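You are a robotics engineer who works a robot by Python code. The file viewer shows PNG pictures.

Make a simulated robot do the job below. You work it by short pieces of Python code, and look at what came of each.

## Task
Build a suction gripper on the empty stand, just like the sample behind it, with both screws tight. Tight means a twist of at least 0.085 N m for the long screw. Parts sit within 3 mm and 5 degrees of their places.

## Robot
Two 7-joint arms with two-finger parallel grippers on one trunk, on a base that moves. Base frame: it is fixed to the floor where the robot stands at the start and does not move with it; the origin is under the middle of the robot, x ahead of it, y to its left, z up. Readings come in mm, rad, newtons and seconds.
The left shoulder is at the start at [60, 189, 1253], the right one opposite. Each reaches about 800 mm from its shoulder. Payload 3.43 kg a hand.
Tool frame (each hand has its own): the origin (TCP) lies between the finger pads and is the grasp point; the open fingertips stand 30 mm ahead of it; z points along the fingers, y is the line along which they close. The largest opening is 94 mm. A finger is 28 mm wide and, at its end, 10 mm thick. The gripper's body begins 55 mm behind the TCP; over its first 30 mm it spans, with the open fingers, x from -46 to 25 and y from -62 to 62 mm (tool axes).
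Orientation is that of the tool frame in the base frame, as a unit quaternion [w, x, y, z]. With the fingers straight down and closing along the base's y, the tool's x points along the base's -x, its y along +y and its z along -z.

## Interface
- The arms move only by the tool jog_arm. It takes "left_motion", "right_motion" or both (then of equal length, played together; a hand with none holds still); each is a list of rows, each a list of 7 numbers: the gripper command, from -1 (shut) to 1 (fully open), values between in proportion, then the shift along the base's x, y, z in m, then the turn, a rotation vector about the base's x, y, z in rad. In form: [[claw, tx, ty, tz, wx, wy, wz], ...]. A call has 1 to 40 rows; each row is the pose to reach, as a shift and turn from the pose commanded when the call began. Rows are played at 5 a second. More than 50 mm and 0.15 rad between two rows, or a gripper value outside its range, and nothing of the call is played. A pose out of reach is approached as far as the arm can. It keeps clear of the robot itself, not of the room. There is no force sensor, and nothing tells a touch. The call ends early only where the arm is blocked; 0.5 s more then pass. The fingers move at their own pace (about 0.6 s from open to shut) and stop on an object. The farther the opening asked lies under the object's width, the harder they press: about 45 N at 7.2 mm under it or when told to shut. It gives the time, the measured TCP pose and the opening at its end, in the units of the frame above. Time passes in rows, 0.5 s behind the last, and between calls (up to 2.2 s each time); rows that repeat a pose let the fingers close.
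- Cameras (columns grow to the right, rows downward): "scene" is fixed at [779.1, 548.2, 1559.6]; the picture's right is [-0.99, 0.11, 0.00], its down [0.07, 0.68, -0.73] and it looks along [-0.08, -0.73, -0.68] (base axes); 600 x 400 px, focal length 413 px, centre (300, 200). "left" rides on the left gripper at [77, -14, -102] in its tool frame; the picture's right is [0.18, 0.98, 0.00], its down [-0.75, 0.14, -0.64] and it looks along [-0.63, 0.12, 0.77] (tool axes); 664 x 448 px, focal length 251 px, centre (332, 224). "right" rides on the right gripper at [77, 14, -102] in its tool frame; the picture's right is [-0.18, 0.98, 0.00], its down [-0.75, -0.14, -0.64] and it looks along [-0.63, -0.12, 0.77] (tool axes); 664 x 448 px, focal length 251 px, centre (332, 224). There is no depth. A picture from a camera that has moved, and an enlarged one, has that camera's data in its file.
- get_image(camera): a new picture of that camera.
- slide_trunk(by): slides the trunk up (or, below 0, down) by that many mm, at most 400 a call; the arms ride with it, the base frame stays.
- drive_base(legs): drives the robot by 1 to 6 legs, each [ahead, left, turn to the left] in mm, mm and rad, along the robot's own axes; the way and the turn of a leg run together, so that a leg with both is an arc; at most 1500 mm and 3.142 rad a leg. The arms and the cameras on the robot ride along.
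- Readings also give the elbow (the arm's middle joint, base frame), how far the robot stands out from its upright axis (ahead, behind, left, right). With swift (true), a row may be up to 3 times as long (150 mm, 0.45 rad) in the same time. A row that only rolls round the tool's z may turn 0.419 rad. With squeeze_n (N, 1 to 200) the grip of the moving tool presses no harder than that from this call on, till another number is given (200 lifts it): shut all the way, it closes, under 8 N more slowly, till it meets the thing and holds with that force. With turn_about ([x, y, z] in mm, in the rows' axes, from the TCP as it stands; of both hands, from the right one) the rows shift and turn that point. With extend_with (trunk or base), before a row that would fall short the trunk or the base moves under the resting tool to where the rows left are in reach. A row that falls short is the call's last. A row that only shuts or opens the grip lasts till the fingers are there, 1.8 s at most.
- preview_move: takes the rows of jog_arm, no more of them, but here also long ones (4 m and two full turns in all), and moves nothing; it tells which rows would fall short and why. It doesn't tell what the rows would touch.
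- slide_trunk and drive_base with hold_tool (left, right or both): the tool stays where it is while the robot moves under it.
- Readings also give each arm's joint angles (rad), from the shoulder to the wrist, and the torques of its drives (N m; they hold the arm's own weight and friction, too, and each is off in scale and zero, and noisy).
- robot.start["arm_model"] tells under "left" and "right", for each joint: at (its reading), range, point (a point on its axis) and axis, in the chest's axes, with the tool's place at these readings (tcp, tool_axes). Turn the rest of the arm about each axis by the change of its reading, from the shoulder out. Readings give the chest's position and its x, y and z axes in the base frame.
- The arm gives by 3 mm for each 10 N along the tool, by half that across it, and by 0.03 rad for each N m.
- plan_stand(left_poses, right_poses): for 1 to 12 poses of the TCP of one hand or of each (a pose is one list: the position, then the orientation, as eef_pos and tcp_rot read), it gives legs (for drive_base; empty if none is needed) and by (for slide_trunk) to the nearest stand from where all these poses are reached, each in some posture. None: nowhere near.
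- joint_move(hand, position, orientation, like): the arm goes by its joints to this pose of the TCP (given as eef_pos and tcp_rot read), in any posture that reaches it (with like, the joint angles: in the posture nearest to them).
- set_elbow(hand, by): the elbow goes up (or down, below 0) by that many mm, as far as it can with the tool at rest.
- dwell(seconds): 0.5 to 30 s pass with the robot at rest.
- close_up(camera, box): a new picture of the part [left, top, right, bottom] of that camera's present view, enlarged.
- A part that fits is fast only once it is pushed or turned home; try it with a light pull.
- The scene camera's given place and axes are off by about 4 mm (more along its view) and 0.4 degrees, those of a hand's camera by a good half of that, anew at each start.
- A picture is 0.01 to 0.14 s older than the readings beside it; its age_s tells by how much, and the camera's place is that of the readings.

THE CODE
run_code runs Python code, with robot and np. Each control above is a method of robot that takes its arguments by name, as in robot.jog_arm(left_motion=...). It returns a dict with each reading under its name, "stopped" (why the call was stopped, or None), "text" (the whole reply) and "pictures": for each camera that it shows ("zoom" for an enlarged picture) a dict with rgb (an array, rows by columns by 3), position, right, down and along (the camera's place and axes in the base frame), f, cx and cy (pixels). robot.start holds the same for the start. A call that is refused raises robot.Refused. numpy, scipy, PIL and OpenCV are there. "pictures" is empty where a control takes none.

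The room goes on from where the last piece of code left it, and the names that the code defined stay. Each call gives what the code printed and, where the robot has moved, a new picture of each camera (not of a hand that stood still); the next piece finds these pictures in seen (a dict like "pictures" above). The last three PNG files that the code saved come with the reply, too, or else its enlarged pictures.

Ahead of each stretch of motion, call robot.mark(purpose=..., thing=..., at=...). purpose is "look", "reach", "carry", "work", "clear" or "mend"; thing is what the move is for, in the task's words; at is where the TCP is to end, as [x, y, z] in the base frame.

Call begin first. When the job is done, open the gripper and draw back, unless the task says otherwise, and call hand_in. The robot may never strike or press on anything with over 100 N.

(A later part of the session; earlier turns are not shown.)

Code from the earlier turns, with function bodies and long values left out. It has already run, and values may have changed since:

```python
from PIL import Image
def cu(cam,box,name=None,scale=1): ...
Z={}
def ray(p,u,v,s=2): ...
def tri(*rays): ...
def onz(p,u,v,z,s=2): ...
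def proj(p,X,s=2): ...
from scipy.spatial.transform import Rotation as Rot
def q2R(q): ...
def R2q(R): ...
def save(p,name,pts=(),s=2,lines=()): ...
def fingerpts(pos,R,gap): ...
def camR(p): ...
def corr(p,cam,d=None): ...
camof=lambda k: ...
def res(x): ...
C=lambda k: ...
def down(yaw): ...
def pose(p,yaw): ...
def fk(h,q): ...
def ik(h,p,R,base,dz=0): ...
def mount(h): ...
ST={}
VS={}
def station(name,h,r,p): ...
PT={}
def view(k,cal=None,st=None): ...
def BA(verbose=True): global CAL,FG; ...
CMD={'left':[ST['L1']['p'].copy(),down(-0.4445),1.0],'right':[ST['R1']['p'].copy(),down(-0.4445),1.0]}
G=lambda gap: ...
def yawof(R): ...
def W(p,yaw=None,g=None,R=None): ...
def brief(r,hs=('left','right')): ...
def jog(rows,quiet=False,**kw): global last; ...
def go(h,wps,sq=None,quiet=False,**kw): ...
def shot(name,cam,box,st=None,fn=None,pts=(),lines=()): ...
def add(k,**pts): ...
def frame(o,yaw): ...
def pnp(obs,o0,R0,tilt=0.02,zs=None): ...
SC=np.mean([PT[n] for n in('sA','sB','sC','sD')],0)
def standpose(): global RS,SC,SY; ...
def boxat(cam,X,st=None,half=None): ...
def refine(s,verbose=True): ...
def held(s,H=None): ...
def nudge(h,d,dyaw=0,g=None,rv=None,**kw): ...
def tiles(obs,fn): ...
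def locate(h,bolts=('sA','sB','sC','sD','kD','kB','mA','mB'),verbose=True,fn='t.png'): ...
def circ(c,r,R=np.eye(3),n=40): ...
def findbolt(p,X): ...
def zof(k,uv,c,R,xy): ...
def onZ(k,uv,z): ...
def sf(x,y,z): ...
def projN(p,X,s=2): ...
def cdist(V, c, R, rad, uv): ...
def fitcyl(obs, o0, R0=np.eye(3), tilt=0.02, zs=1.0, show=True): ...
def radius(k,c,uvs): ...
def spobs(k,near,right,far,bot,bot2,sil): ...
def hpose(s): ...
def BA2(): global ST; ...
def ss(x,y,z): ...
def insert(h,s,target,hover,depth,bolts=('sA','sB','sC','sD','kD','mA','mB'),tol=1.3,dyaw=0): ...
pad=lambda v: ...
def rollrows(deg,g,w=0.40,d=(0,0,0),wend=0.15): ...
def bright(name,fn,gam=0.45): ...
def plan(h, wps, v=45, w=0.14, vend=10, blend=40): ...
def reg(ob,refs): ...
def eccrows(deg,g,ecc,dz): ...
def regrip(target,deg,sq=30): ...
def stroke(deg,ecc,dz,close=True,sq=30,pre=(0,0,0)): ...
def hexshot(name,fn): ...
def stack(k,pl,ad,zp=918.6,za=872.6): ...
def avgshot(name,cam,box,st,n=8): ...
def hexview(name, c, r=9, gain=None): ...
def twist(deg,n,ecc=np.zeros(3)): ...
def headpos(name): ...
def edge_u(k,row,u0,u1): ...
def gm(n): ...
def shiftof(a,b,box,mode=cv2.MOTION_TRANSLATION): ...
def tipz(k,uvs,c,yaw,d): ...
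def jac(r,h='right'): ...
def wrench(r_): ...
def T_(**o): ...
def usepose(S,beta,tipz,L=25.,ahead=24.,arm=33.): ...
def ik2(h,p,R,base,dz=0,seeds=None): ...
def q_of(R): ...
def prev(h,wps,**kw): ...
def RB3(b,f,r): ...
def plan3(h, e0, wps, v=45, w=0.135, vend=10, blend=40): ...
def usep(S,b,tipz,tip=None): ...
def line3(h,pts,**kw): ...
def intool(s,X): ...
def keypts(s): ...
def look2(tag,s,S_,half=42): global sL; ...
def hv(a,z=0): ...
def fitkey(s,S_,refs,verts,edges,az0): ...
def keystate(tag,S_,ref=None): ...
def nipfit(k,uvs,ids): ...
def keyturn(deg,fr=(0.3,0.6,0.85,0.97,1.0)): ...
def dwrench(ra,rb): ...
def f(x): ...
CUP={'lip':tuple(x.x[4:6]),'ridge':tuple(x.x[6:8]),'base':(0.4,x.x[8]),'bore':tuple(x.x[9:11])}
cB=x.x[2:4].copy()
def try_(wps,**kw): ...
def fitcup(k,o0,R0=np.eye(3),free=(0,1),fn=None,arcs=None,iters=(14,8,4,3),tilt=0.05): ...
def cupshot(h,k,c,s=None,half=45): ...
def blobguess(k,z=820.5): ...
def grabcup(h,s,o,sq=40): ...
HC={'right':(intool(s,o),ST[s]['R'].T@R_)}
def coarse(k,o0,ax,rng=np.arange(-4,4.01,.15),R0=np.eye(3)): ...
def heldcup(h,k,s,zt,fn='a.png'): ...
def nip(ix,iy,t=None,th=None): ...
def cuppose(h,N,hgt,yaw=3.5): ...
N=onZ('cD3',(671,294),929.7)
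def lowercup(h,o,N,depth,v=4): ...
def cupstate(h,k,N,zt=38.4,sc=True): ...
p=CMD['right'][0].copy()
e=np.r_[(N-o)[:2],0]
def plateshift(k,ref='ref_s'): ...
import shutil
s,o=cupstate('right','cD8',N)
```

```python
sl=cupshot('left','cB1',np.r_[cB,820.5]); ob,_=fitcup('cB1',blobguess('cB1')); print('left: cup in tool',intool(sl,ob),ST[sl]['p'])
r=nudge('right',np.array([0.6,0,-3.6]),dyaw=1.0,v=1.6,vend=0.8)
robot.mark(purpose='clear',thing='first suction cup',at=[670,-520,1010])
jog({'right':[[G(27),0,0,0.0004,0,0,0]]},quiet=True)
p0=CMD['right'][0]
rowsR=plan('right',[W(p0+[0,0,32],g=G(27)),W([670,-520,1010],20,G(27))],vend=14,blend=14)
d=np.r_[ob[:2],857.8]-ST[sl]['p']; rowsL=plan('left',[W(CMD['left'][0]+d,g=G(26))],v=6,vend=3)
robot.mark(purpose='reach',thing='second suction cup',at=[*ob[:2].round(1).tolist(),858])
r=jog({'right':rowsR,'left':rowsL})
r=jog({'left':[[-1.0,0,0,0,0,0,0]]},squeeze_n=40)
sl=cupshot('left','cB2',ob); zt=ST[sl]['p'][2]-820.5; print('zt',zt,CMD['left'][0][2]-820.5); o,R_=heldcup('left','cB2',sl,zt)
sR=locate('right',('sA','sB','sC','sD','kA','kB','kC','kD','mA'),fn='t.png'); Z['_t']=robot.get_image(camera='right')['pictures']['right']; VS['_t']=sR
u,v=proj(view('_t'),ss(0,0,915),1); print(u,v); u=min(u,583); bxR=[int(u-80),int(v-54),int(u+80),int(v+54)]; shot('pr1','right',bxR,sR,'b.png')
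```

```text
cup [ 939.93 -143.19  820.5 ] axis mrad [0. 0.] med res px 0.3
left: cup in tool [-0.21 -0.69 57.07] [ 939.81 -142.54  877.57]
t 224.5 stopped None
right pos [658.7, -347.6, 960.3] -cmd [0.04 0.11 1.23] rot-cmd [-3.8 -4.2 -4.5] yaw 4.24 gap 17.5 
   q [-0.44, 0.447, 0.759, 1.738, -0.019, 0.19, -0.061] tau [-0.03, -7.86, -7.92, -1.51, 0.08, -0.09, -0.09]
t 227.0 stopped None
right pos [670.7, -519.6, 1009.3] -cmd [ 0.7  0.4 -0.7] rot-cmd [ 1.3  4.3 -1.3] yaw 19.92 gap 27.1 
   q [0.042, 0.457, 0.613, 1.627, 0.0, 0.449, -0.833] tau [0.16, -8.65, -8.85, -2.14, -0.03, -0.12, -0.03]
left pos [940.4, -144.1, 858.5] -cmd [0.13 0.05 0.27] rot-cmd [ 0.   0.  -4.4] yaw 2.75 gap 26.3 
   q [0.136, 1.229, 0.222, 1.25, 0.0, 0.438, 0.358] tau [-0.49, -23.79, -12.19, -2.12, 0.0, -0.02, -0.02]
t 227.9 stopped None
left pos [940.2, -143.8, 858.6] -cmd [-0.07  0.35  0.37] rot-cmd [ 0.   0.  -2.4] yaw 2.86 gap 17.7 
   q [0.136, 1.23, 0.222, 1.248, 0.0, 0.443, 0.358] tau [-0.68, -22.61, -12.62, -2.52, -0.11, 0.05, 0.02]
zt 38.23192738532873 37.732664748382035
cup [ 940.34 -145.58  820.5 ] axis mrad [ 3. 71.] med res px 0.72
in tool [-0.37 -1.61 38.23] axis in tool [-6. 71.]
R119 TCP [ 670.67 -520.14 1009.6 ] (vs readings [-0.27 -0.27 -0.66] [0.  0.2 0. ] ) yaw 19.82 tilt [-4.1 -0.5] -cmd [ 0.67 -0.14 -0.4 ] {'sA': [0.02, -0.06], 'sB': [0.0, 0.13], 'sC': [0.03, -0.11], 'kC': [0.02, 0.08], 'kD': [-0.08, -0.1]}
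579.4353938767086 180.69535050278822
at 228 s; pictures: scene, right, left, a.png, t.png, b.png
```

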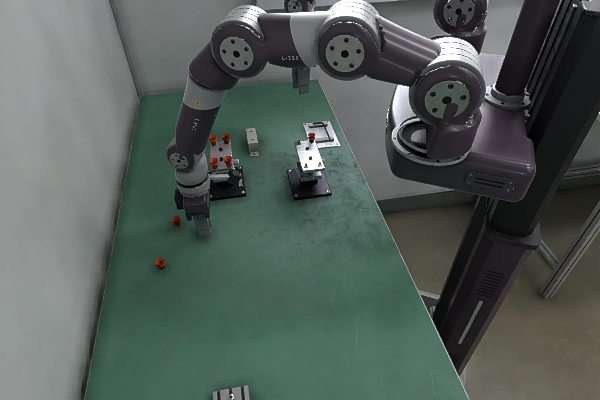

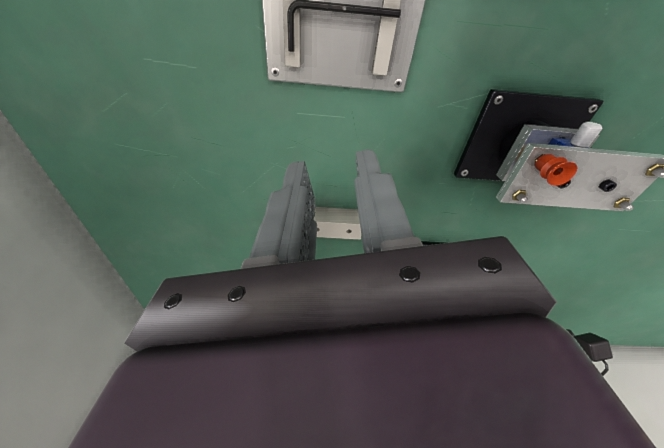

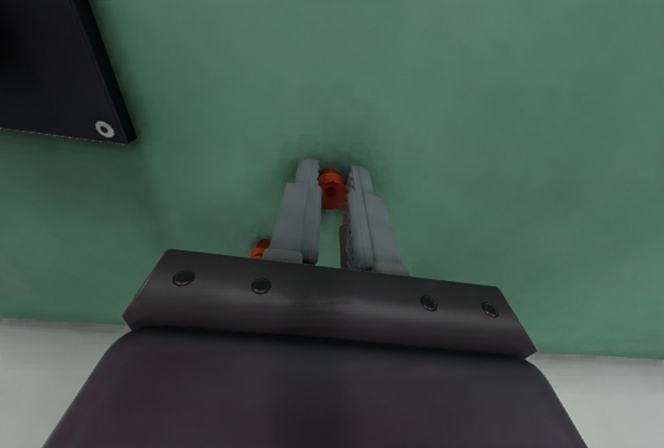

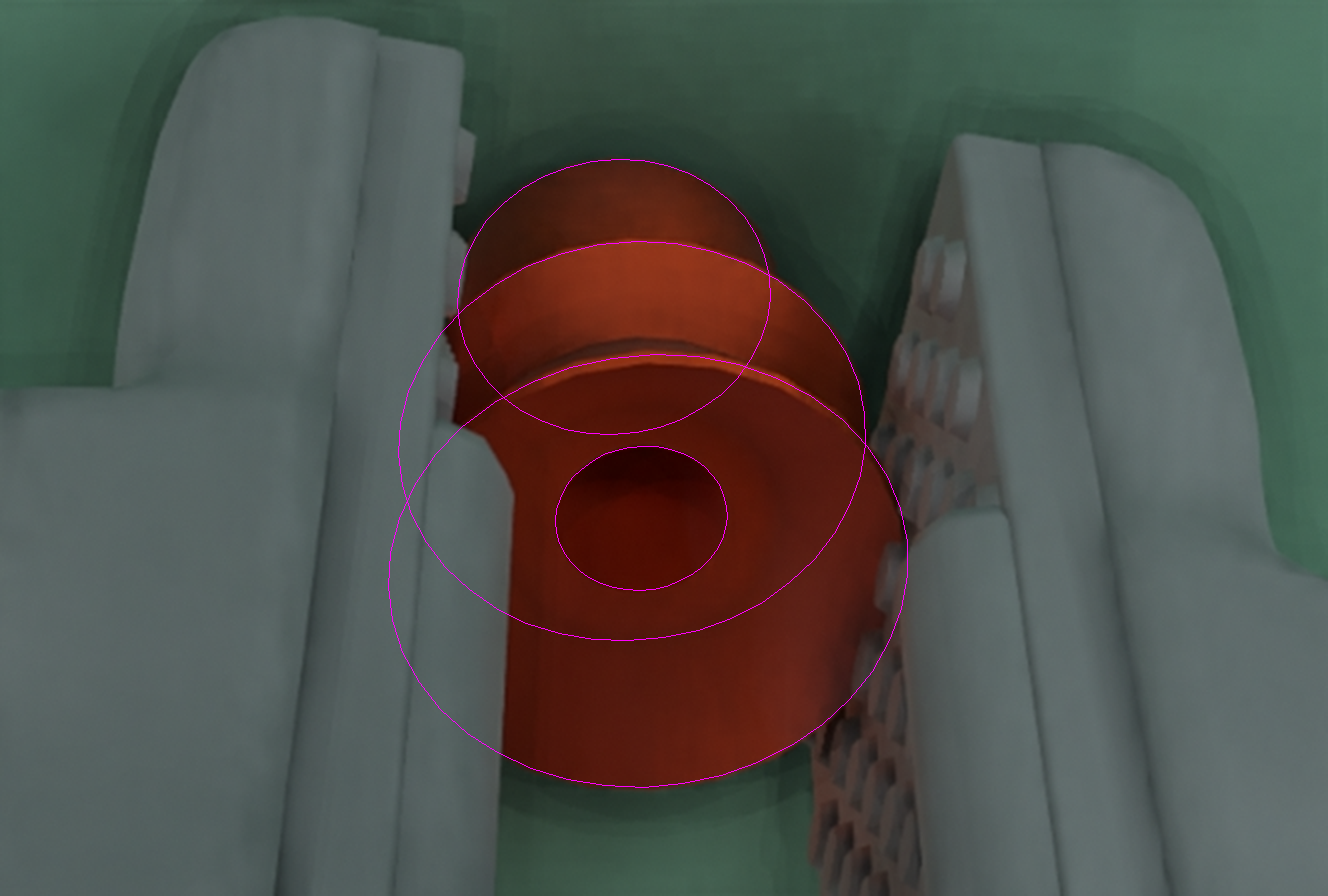

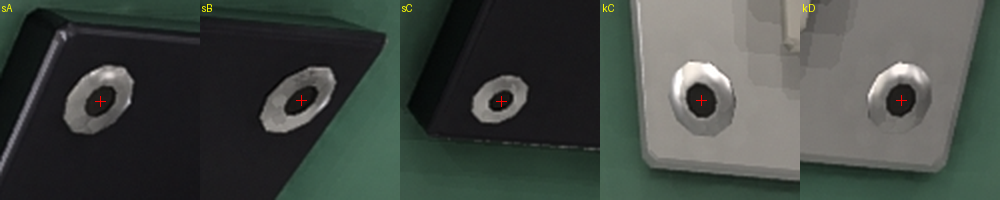

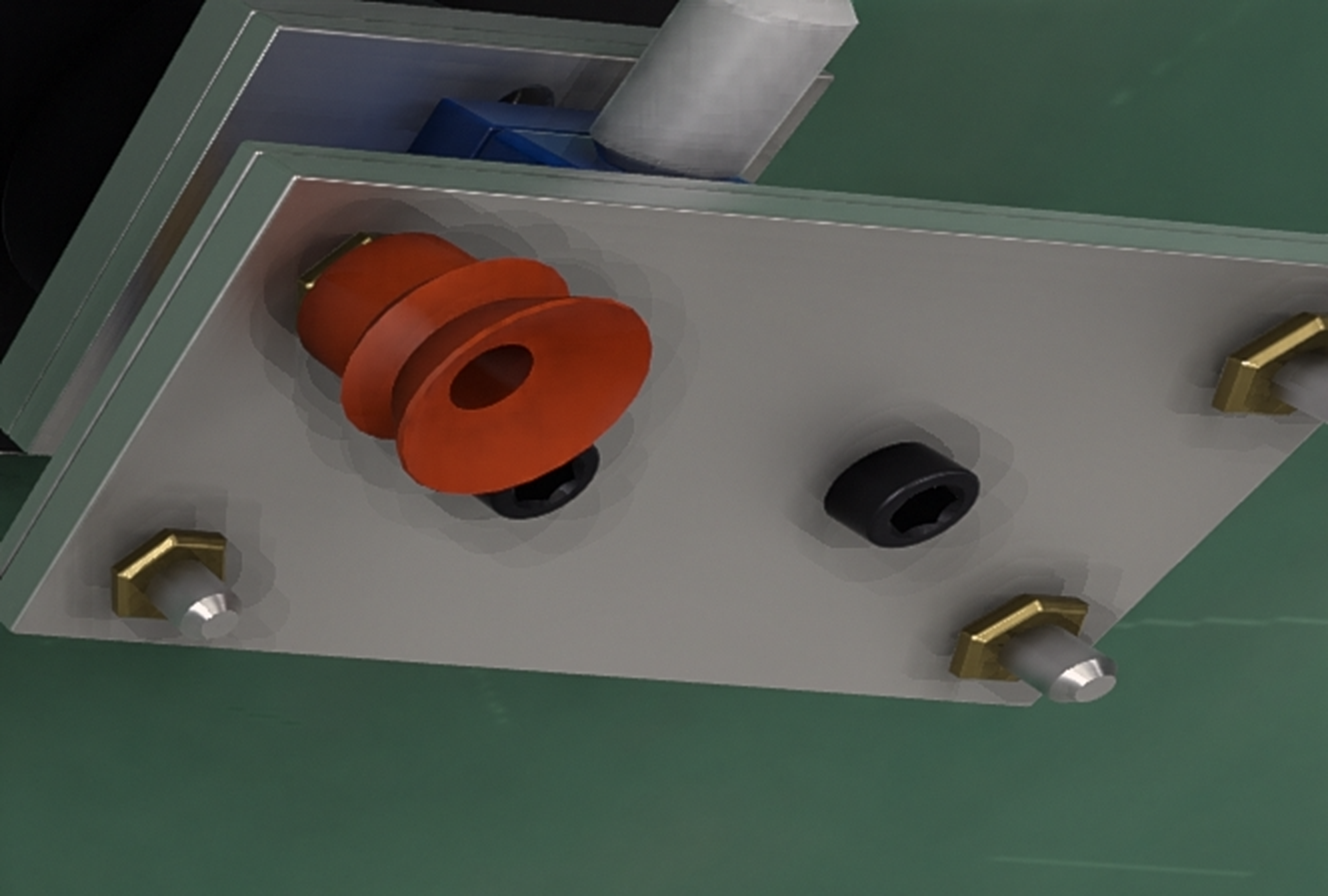

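```python
oc,Rc=fitcup('pr1',np.r_[ss(-17,-49.6,921.8)],free=(0,1,2,3,4),iters=(14,8,4,3),arcs={'lip':[(0,350)],'ridge':[(-80,80)],'base':[(-60,60)],'bore':[(0,350)]},fn='b.png'); print(RS.T@(oc-SC*[1,1,0]))
t_,th_=nipfit('pr1',[(216,624),(1095,687)],[(1,-1),(1,1)])
def cuppose2(h,N,hgt,yaw=4.0):
    R=down(np.radians(yaw)); a=R@HC[h][1][:,2]; R=Rot.from_rotvec(np.cross(a,[0,0,1.])).as_matrix()@R; return N+[0,0,hgt]-R@HC[h][0],R
N=onZ('pr1',(216,624),929.7); print(N); pH,RH=cuppose2('left',N,15); p0=CMD['left'][0]
rows=plan('left',[W(p0+[-5,0,70],g=-1),W([850,-175,990]),W([725,-305,1005],R=RH),W(pH+[0,2,14]),W(pH)],vend=6,blend=40)
txt=robot.preview_move(left_motion=rows)['text']; print(len(rows),txt)
if 'every row' in txt:
    robot.mark(purpose='carry',thing='second suction cup',at=(pH-[0,0,23]).round(1).tolist())
    r=jog({'left':rows})
    LB=('sA','sB','sC','sD','kA','kD'); s=locate('left',LB,fn=None); cupshot('left','cB3',ST[s]['p']+ST[s]['R']@HC['left'][0]-[0,0,12],s,half=55)
    o,R_=heldcup('left','cB3',s,zt,fn=None); save(view('cB3'),'a.png',pts=[N],lines=[circ(o+R_[:,2]*z,r_,R_) for z,r_ in CUP.values()])
    sR=locate('right',('sA','sB','sC','kC','kD'),fn=None,verbose=False); shot('pr2','right',[490,140,620,228],sR,'c.png',pts=[N],lines=[circ(o+R_[:,2]*z,r_,R_) for z,r_ in CUP.values()])
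```

```text
cup [ 660.31 -347.91  921.93] axis mrad [-7. -4.] med res px 0.27
[-17.87 -49.92 921.93]
stack centre [-0.75 -0.28] yaw -0.25 res [[-0.0, -0.48], [0.0, 0.48]]
[ 694.13 -345.55  929.7 ]
13 every row is in reach
t 230.9 stopped None
left pos [693.4, -348.6, 985.0] -cmd [-0.23 -1.91  2.05] rot-cmd [2.8 3.  4.3] yaw 4.25 gap 17.7 
   q [-0.635, 0.735, 0.323, 1.658, -0.068, 0.492, 1.213] tau [-0.39, -20.4, -11.23, -2.21, -0.06, -0.03, 0.0]
L120 TCP [ 693.33 -348.02  984.92] (vs readings [ 0.19  0.51 -0.52] [ 0.2 -0.1 -0.9] ) yaw 4.16 tilt [-2.7 73.5] -cmd [-0.3  -1.33  1.98] {'sA': [0.02, -0.02], 'sB': [-0.03, 0.06], 'kD': [0.03, -0.03]}
cup [ 693.7  -346.77  946.79] axis mrad [-0. -3.] med res px 0.32
in tool [-0.36 -1.59 38.12] axis in tool [-2. 70.]
at 231 s; pictures: scene, left, b.png, a.png, c.png
```

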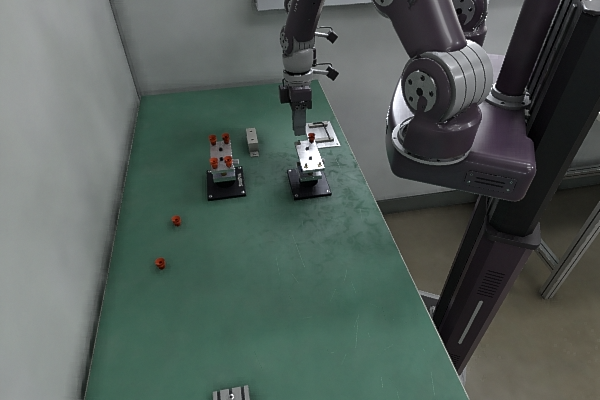

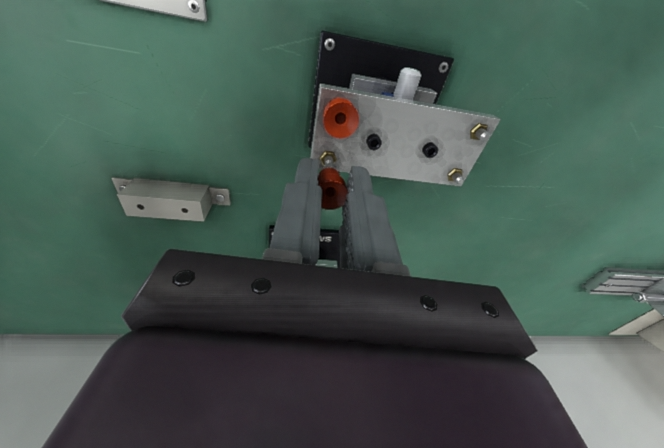

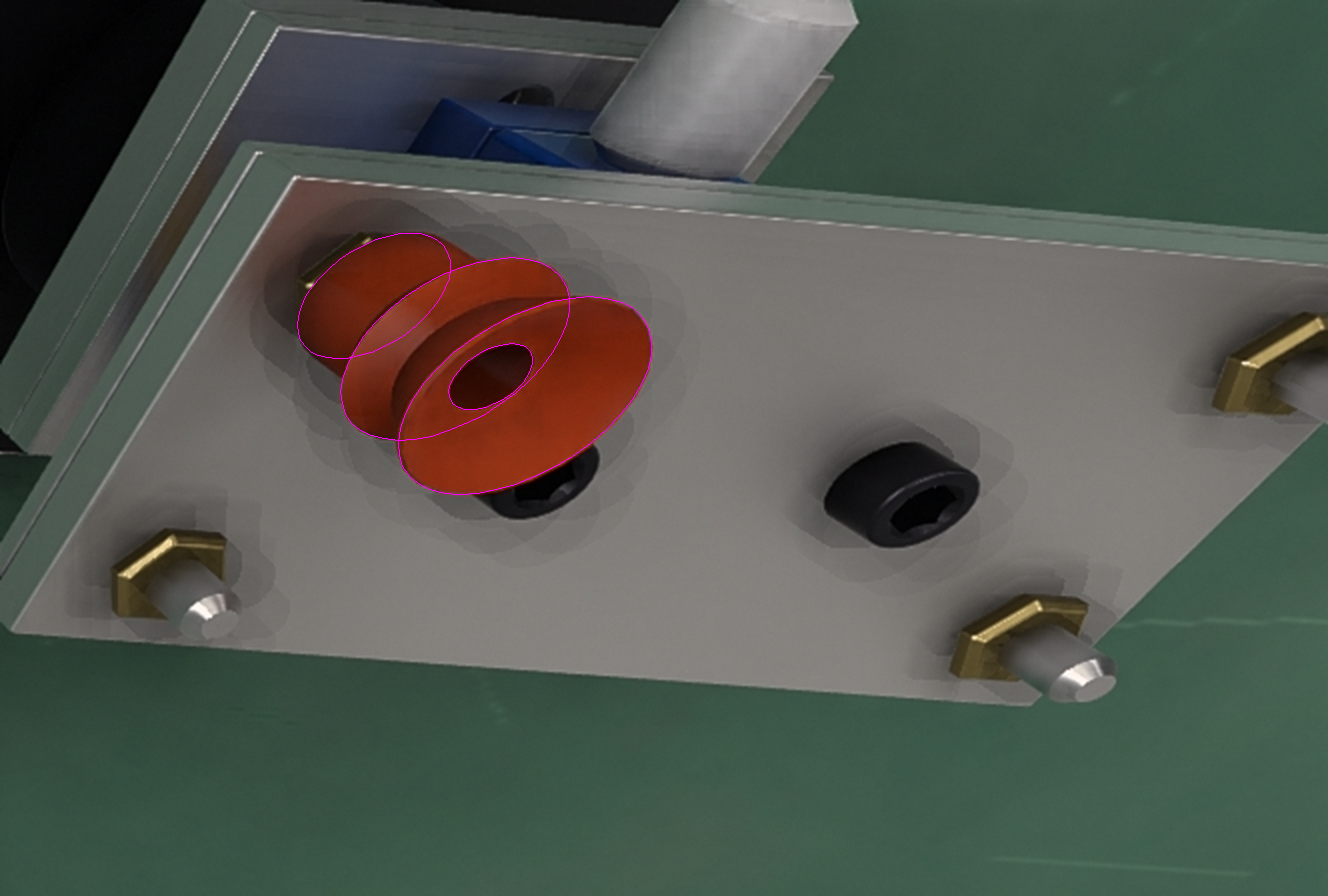

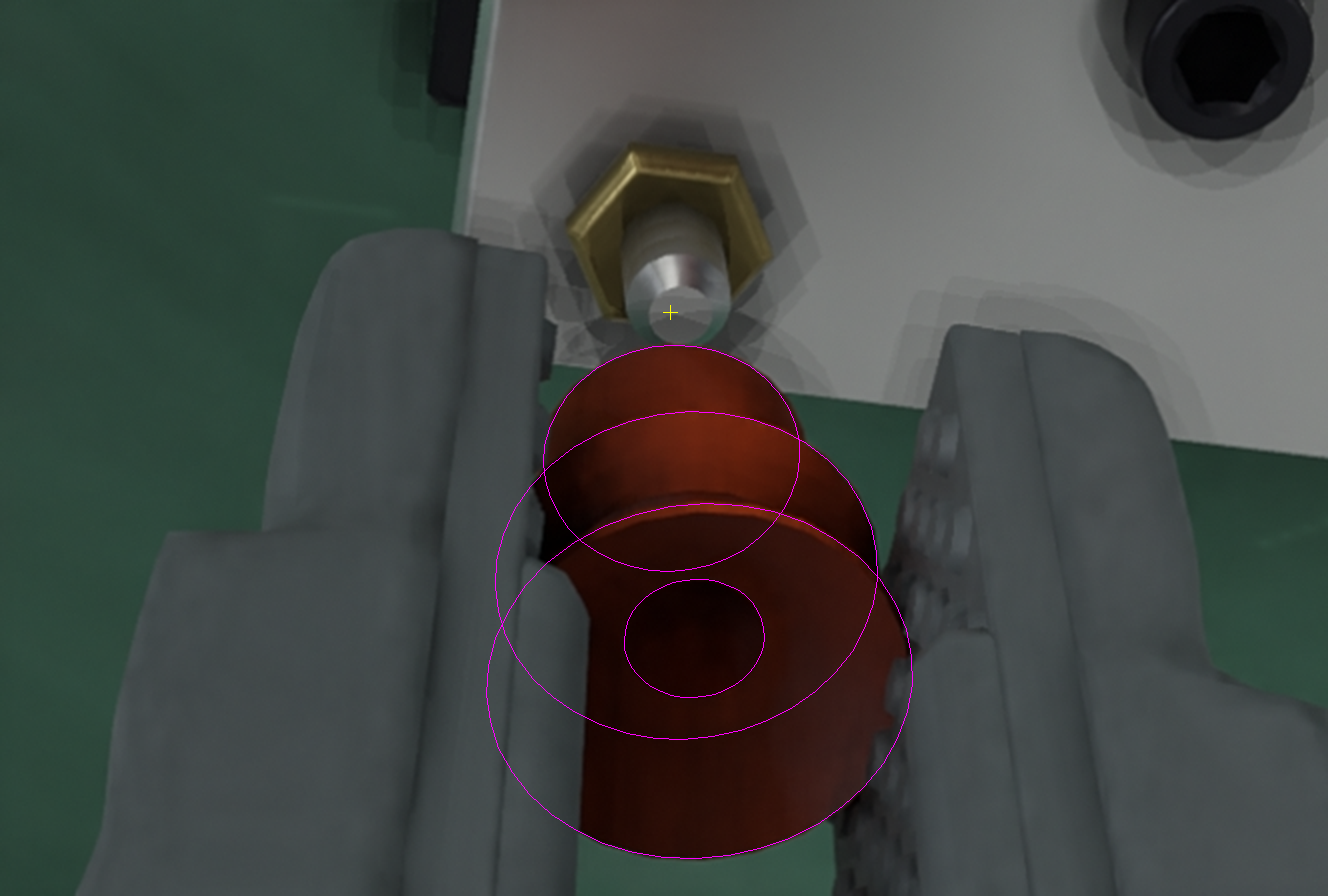

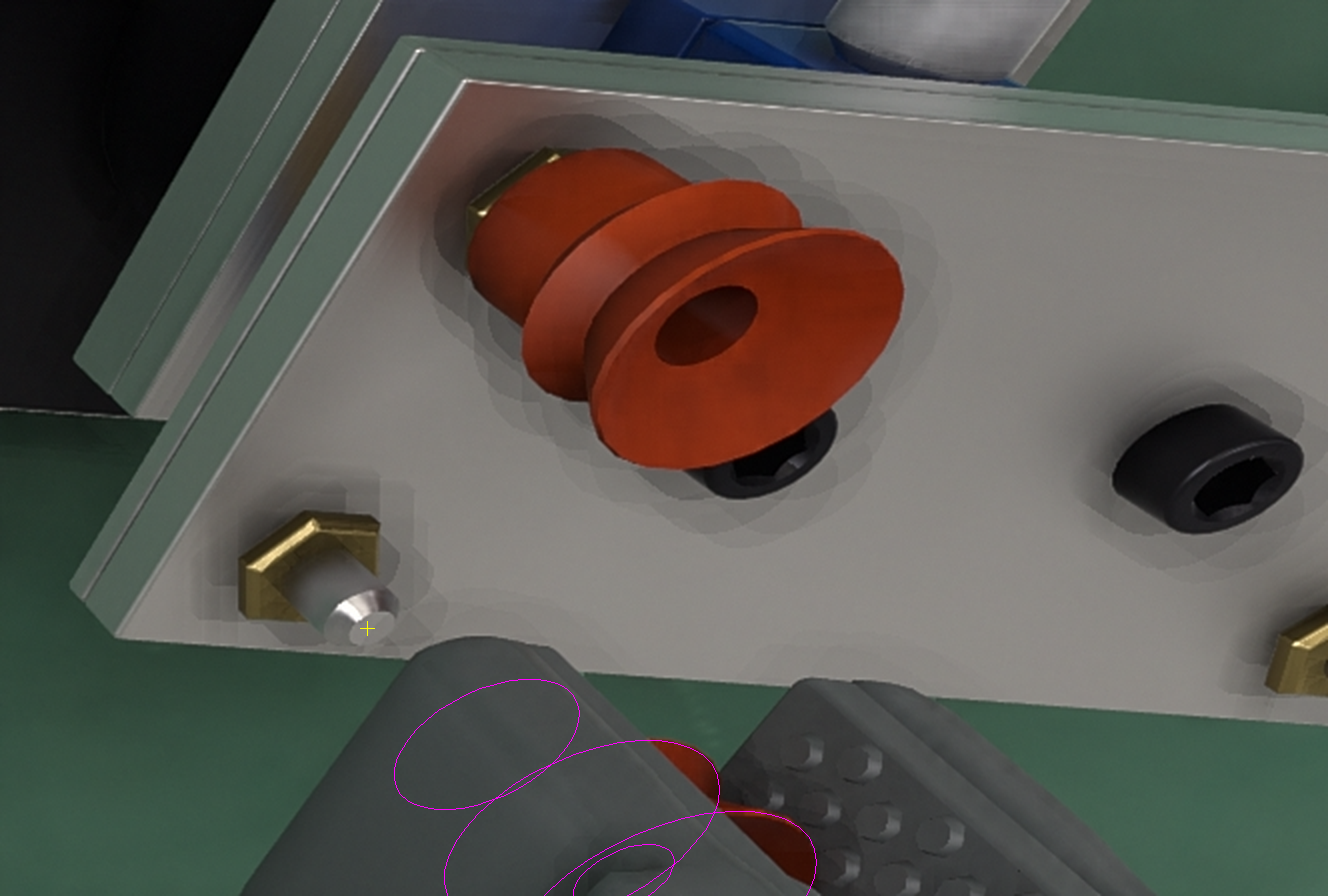

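```python
N=onZ('cB3',(680,316),929.7); print('nipple',N,'cup-nipple',o-N); ALLB=LB
def approach(h,o,N,k,zt):
    p=CMD[h][0].copy(); e=N-o; ee=np.r_[e[:2],0]
    r=go(h,[W(p+ee+[0,0,e[2]+7]),W(p+ee+[0,0,e[2]+1.5])],v=6,vend=2,blend=1,quiet=True)
    return cupstate(h,k,N,zt,sc=False)
def slideon(h,o,N,k,zt,over=4.5):
    p=CMD[h][0].copy(); e=N-o; ee=np.r_[e[:2],0]
    r=go(h,[W(p+ee+[0,0,-1]),W(p+ee+[0,0,e[2]-4.0])],v=2.2,vend=1.5,blend=0.5,quiet=True)
    s,o=cupstate(h,k+'a',N,zt,sc=False)
    if o[2]-N[2]>-3.0: print('not sliding'); return s,o
    r=nudge(h,np.array([0,0,921.7-o[2]-over]),v=2.2,vend=1,quiet=True)
    s,o=cupstate(h,k+'b',N,zt); plateshift(k+'bs'); return s,o
shot('ref_s','scene',[270,128,350,195])
s,o=approach('left',o,N,'cB4',zt)
if np.linalg.norm((o-N)[:2])<1.2:
    robot.mark(purpose='work',thing='second suction cup',at=(CMD['left'][0]-[0,0,9]).round(1).tolist())
    s,o=slideon('left',o,N,'cB5',zt)
```

```text
nipple [ 694.22 -344.97  929.7 ] cup-nipple [-0.53 -1.8  17.09]
cup [ 694.33 -343.62  929.89] axis mrad [-0. -0.] med res px 0.35
in tool [-0.36 -1.64 38.11] axis in tool [-2. 73.]
TCP [ 693.94 -344.8   968.02] -cmd [-0.21  0.09  0.67] cup-nipple [0.11 1.36 0.19] cup top 951.09 tau [-0.23, -20.0, -12.3, -2.71, -0.06, 0.2, -0.04]
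at 232 s; pictures: scene, left, a.png
```

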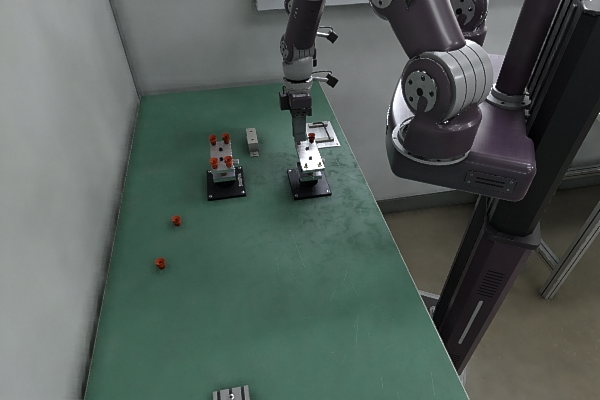

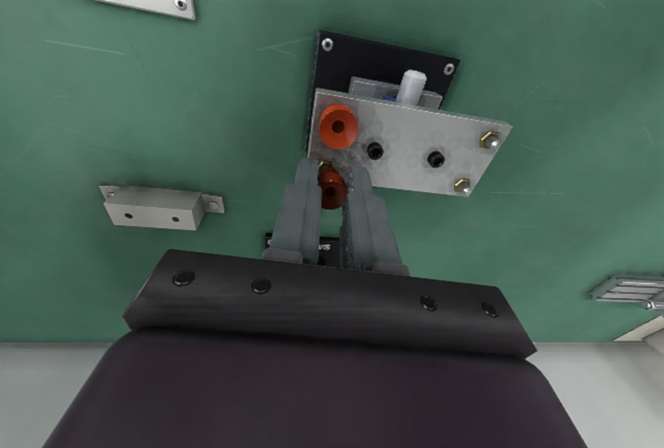

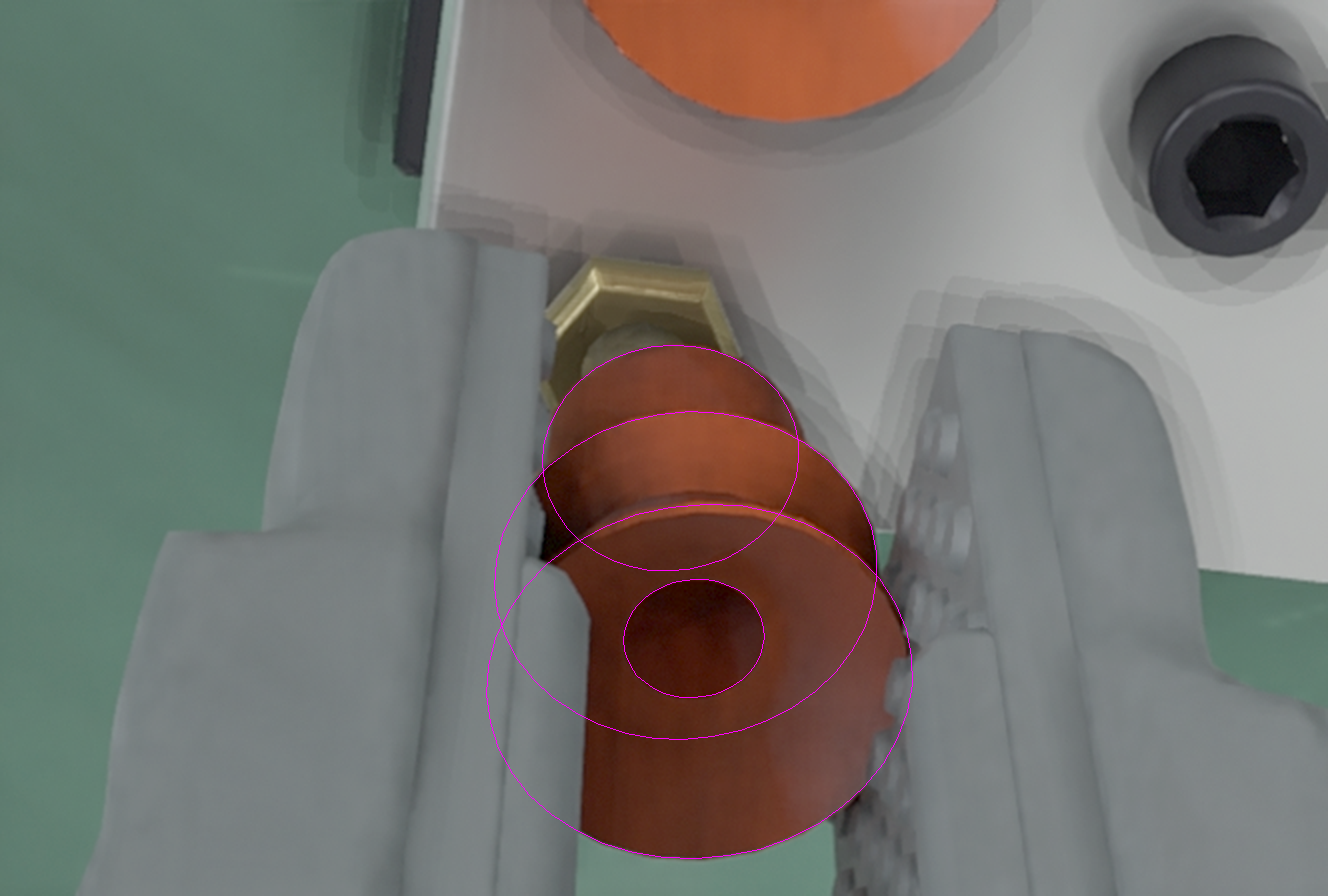

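```python
robot.mark(purpose='work',thing='second suction cup',at=(CMD['left'][0]-[0,1.4,8]).round(1).tolist())
s,o=slideon('left',o,N,'cB5',zt)
```

```text
cup [ 693.49 -345.51  925.67] axis mrad [5. 0.] med res px 0.4
in tool [-0.26 -1.66 38.11] axis in tool [-9. 75.]
TCP [ 693.16 -346.73  963.79] -cmd [-0.89 -0.48  0.63] cup-nipple [-0.74 -0.54 -4.03] cup top 946.87 tau [-0.83, -20.4, -11.32, -1.66, 0.0, -0.01, 0.03]
cup [ 693.87 -345.96  921.34] axis mrad [-3. -6.] med res px 0.4
in tool [-0.38 -1.6  38.11] axis in tool [-1. 71.]
TCP [ 693.43 -347.31  959.45] -cmd [-0.62 -1.06  4.76] cup-nipple [-0.36 -0.98 -8.36] cup top 942.54 tau [-1.21, -15.0, -8.32, -1.91, 0.13, -0.39, -0.07]
scene shift of the plate, px (2.9 px/mm): near end [-1.06 -2.16] far left [ 7.32 16.09] adapter [-0.08 -1.09]
at 235 s; pictures: scene, left, a.png, b.png
```

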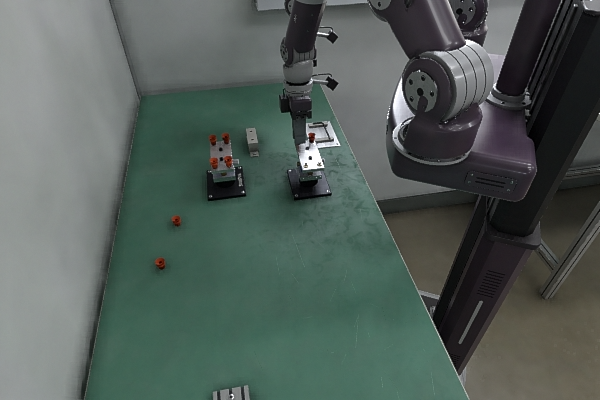

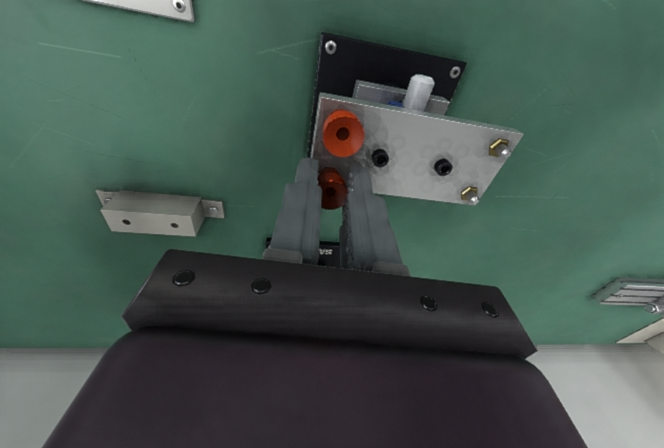

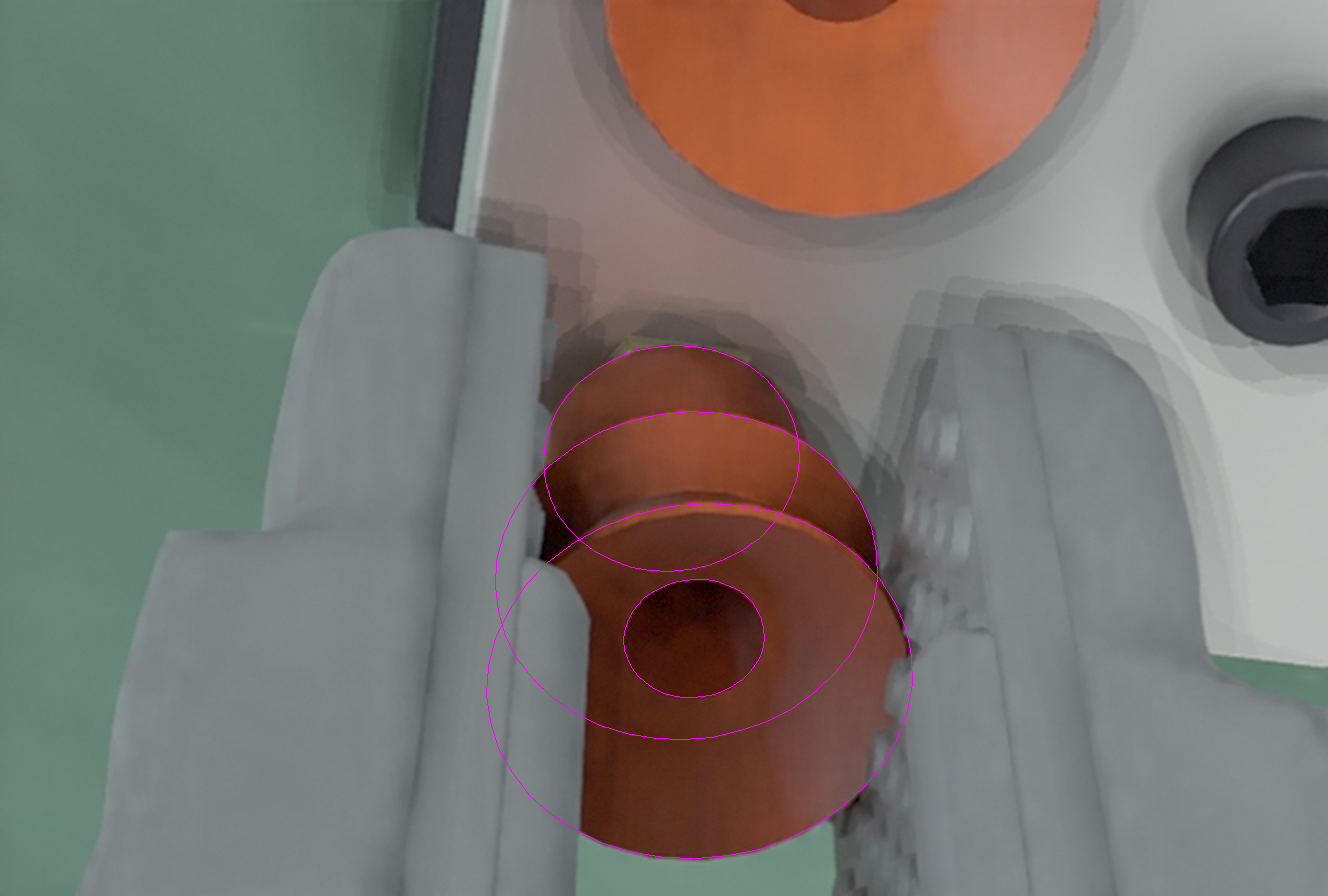

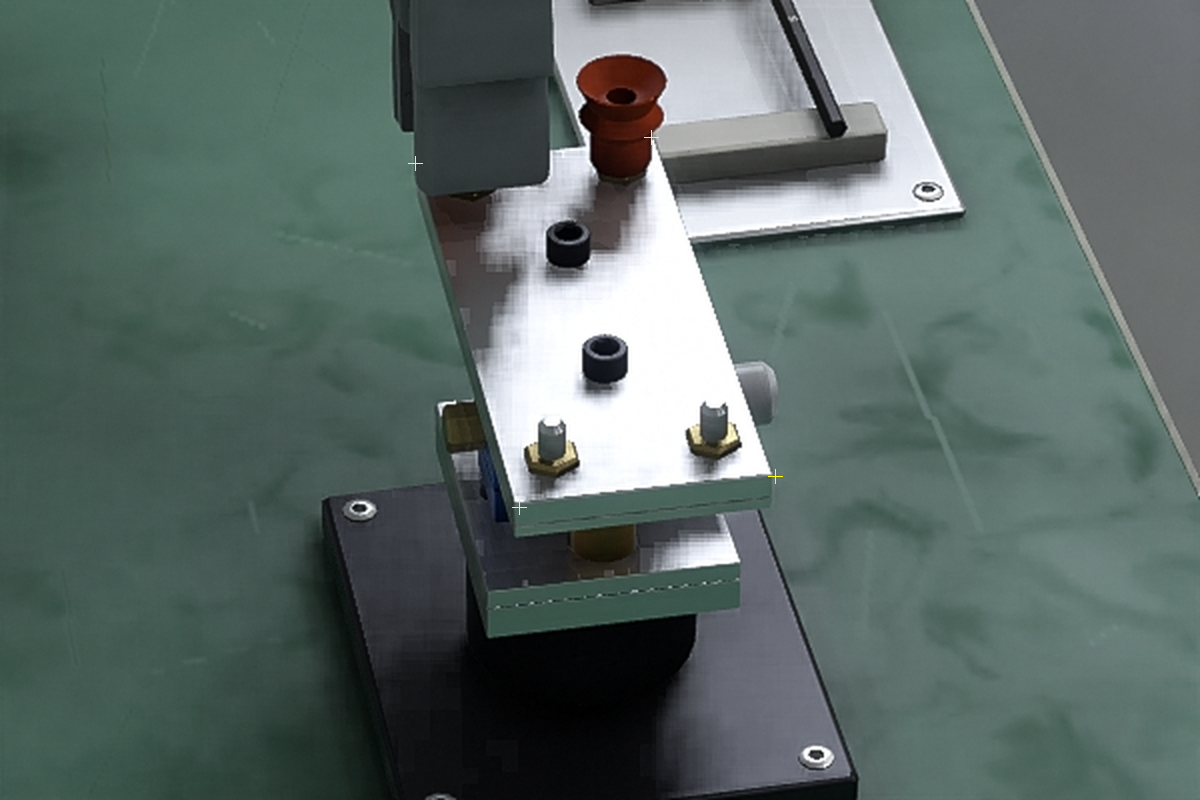

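```python
def pull(h,k,ref,N,zt,box,lift=2.6):
    s0=VS[ref]; over=ST[s0]['p'][2]-CMD[h][0][2]; z0=ST[s0]['p'][2]
    r=nudge(h,np.array([0,0,over+lift]),v=2.5,vend=1,quiet=True)
    s,o=cupstate(h,k,N,zt); plateshift(k+'s'); print('hand rose',round(ST[s]['p'][2]-z0,2))
    a=np.hstack([gm(ref),gm(k)]); Image.fromarray(a).save('a.png')
    A,B=view(ref),view(k); print('box offsets',A['cx']-B['cx'],A['cy']-B['cy'],'plate shift in hand picture px',shiftof(ref,k,box)); return s,o
s,o=pull('left','cB6','cB5b',N,zt,(570,40,660,190))
```

```text
cup [ 693.82 -345.53  922.83] axis mrad [-1. -3.] med res px 0.48
in tool [-0.37 -1.52 38.12] axis in tool [-3. 67.]
TCP [ 693.37 -346.72  960.96] -cmd [-0.68 -0.47 -1.09] cup-nipple [-0.4  -0.56 -6.87] cup top 944.03 tau [-0.63, -22.92, -13.64, -2.59, 0.05, 0.07, -0.05]
scene shift of the plate, px (2.9 px/mm): near end [-0.54 -2.79] far left [5.68 5.49] adapter [-0.02 -2.38]
hand rose 1.51
box offsets 0.0 0.0 plate shift in hand picture px (array([ 0.4 , -0.12], dtype=float32), 0.9997)
at 236 s; pictures: scene, b.png, a.png
```

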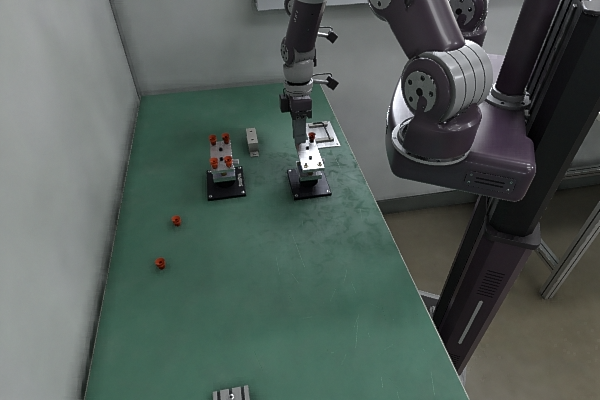

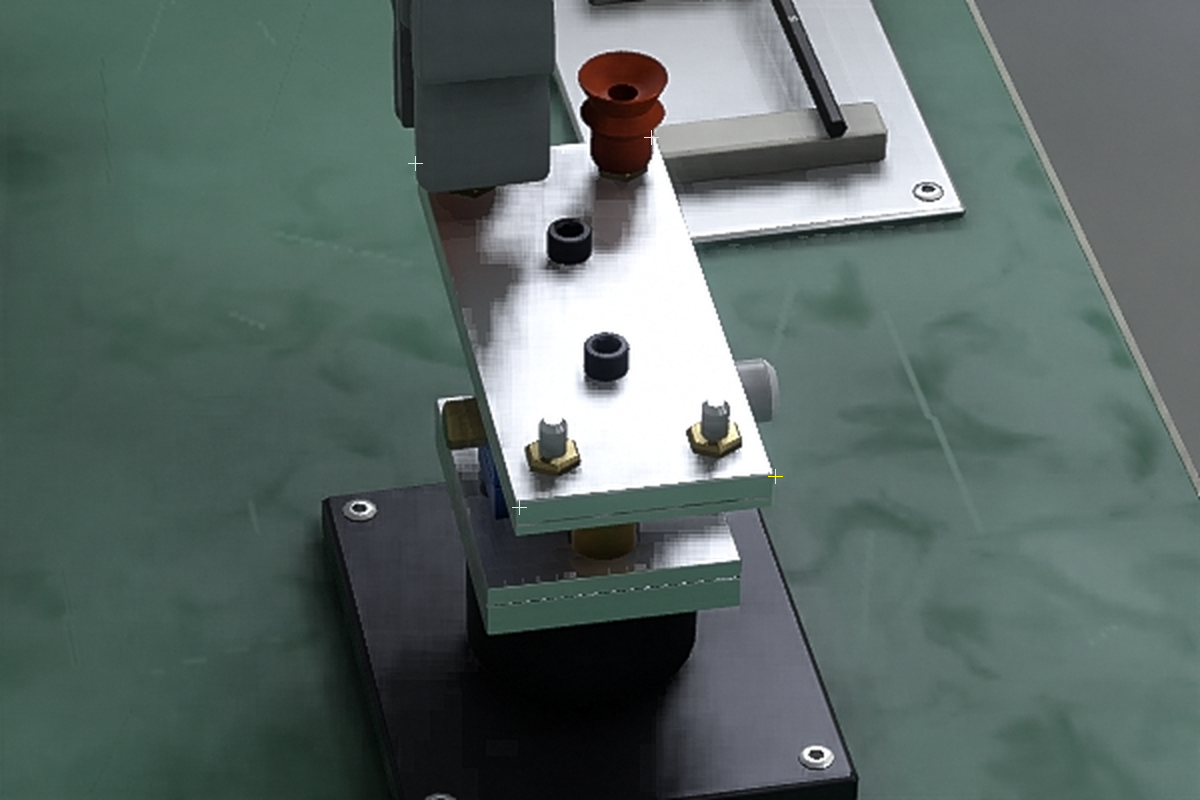

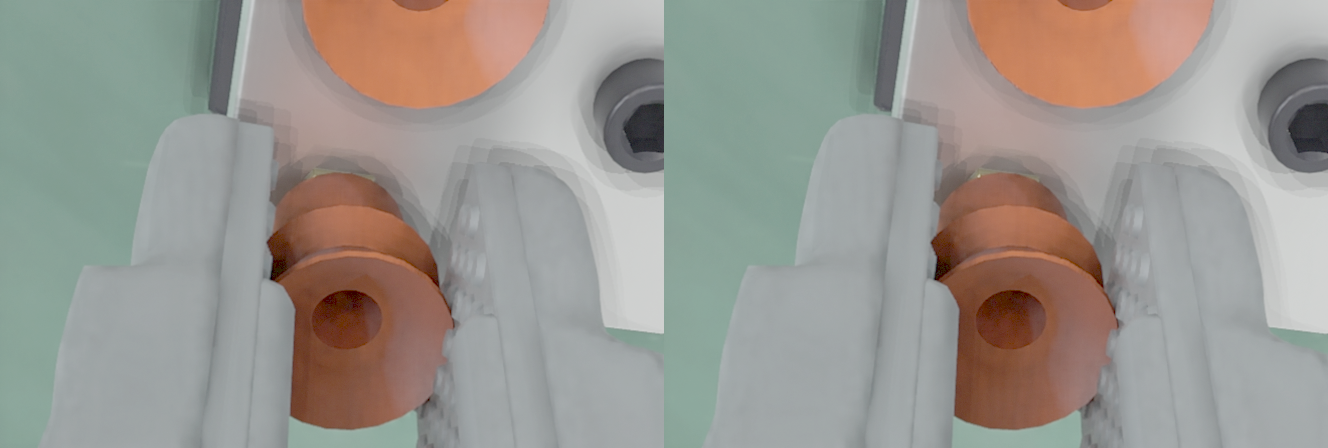

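```python
def release(h,d,dyaw=0):
    nudge(h,np.array(d),dyaw=dyaw,v=1.6,vend=0.8,quiet=True)
    robot.mark(purpose='clear',thing='suction cup',at=(CMD[h][0]+[0,0,35]).round(1).tolist())
    jog({h:[[G(27),0,0,0.0003,0,0,0]]},quiet=True)
release('left',[0.8,0.7,-2.9])
p0=CMD['left'][0]; cA=PT['cupA'][:2]
robot.mark(purpose='reach',thing='third suction cup',at=[*cA.round(1).tolist(),858])
rows=plan('left',[W(p0+[0,0,42],g=G(27)),W([850,-175,995],4,G(30)),W([1000,-178,925]),W([*cA,878],4,G(30))],vend=4,blend=30)
txt=robot.preview_move(left_motion=rows)['text']; print(len(rows),txt)
if 'every row' in txt:
    r=jog({'left':rows})
    sl=cupshot('left','cA1',np.r_[cA,820.5]); ob,_=fitcup('cA1',blobguess('cA1'),fn='a.png'); print('left: cup in tool',intool(sl,ob),ST[sl]['p'])
sR=locate('right',('sA','sB','sC','kC','kD'),fn=None); shot('pr3','right',[484,126,664,247],sR,'b.png')
```

```text
14 every row is in reach
t 240.6 stopped None
left pos [1009.7, -177.9, 878.4] -cmd [-0.38  1.66  0.4 ] rot-cmd [ 5.9  4.2 -1.8] yaw 3.9 gap 29.6 
   q [0.113, 1.449, 0.073, 0.822, -0.005, 0.801, 0.401] tau [-1.08, -25.07, -14.34, -3.85, -0.01, -0.1, -0.01]
cup [1010.5  -179.26  820.5 ] axis mrad [0. 0.] med res px 0.41
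left: cup in tool [-0.71 -1.32 58.89] [1009.91 -178.34  879.4 ]
R127 TCP [ 670.49 -520.17 1009.47] (vs readings [-0.3   0.22  0.04] [-0.1 -0.1  0.1] ) yaw 19.82 tilt [-4.7 -0.2] -cmd [ 0.49 -0.17 -0.53] {'sA': [0.07, -0.08], 'sB': [-0.05, 0.06], 'sC': [0.07, 0.02], 'kC': [-0.0, 0.05], 'kD': [-0.06, -0.08]}
at 241 s; pictures: scene, left, a.png, b.png
```

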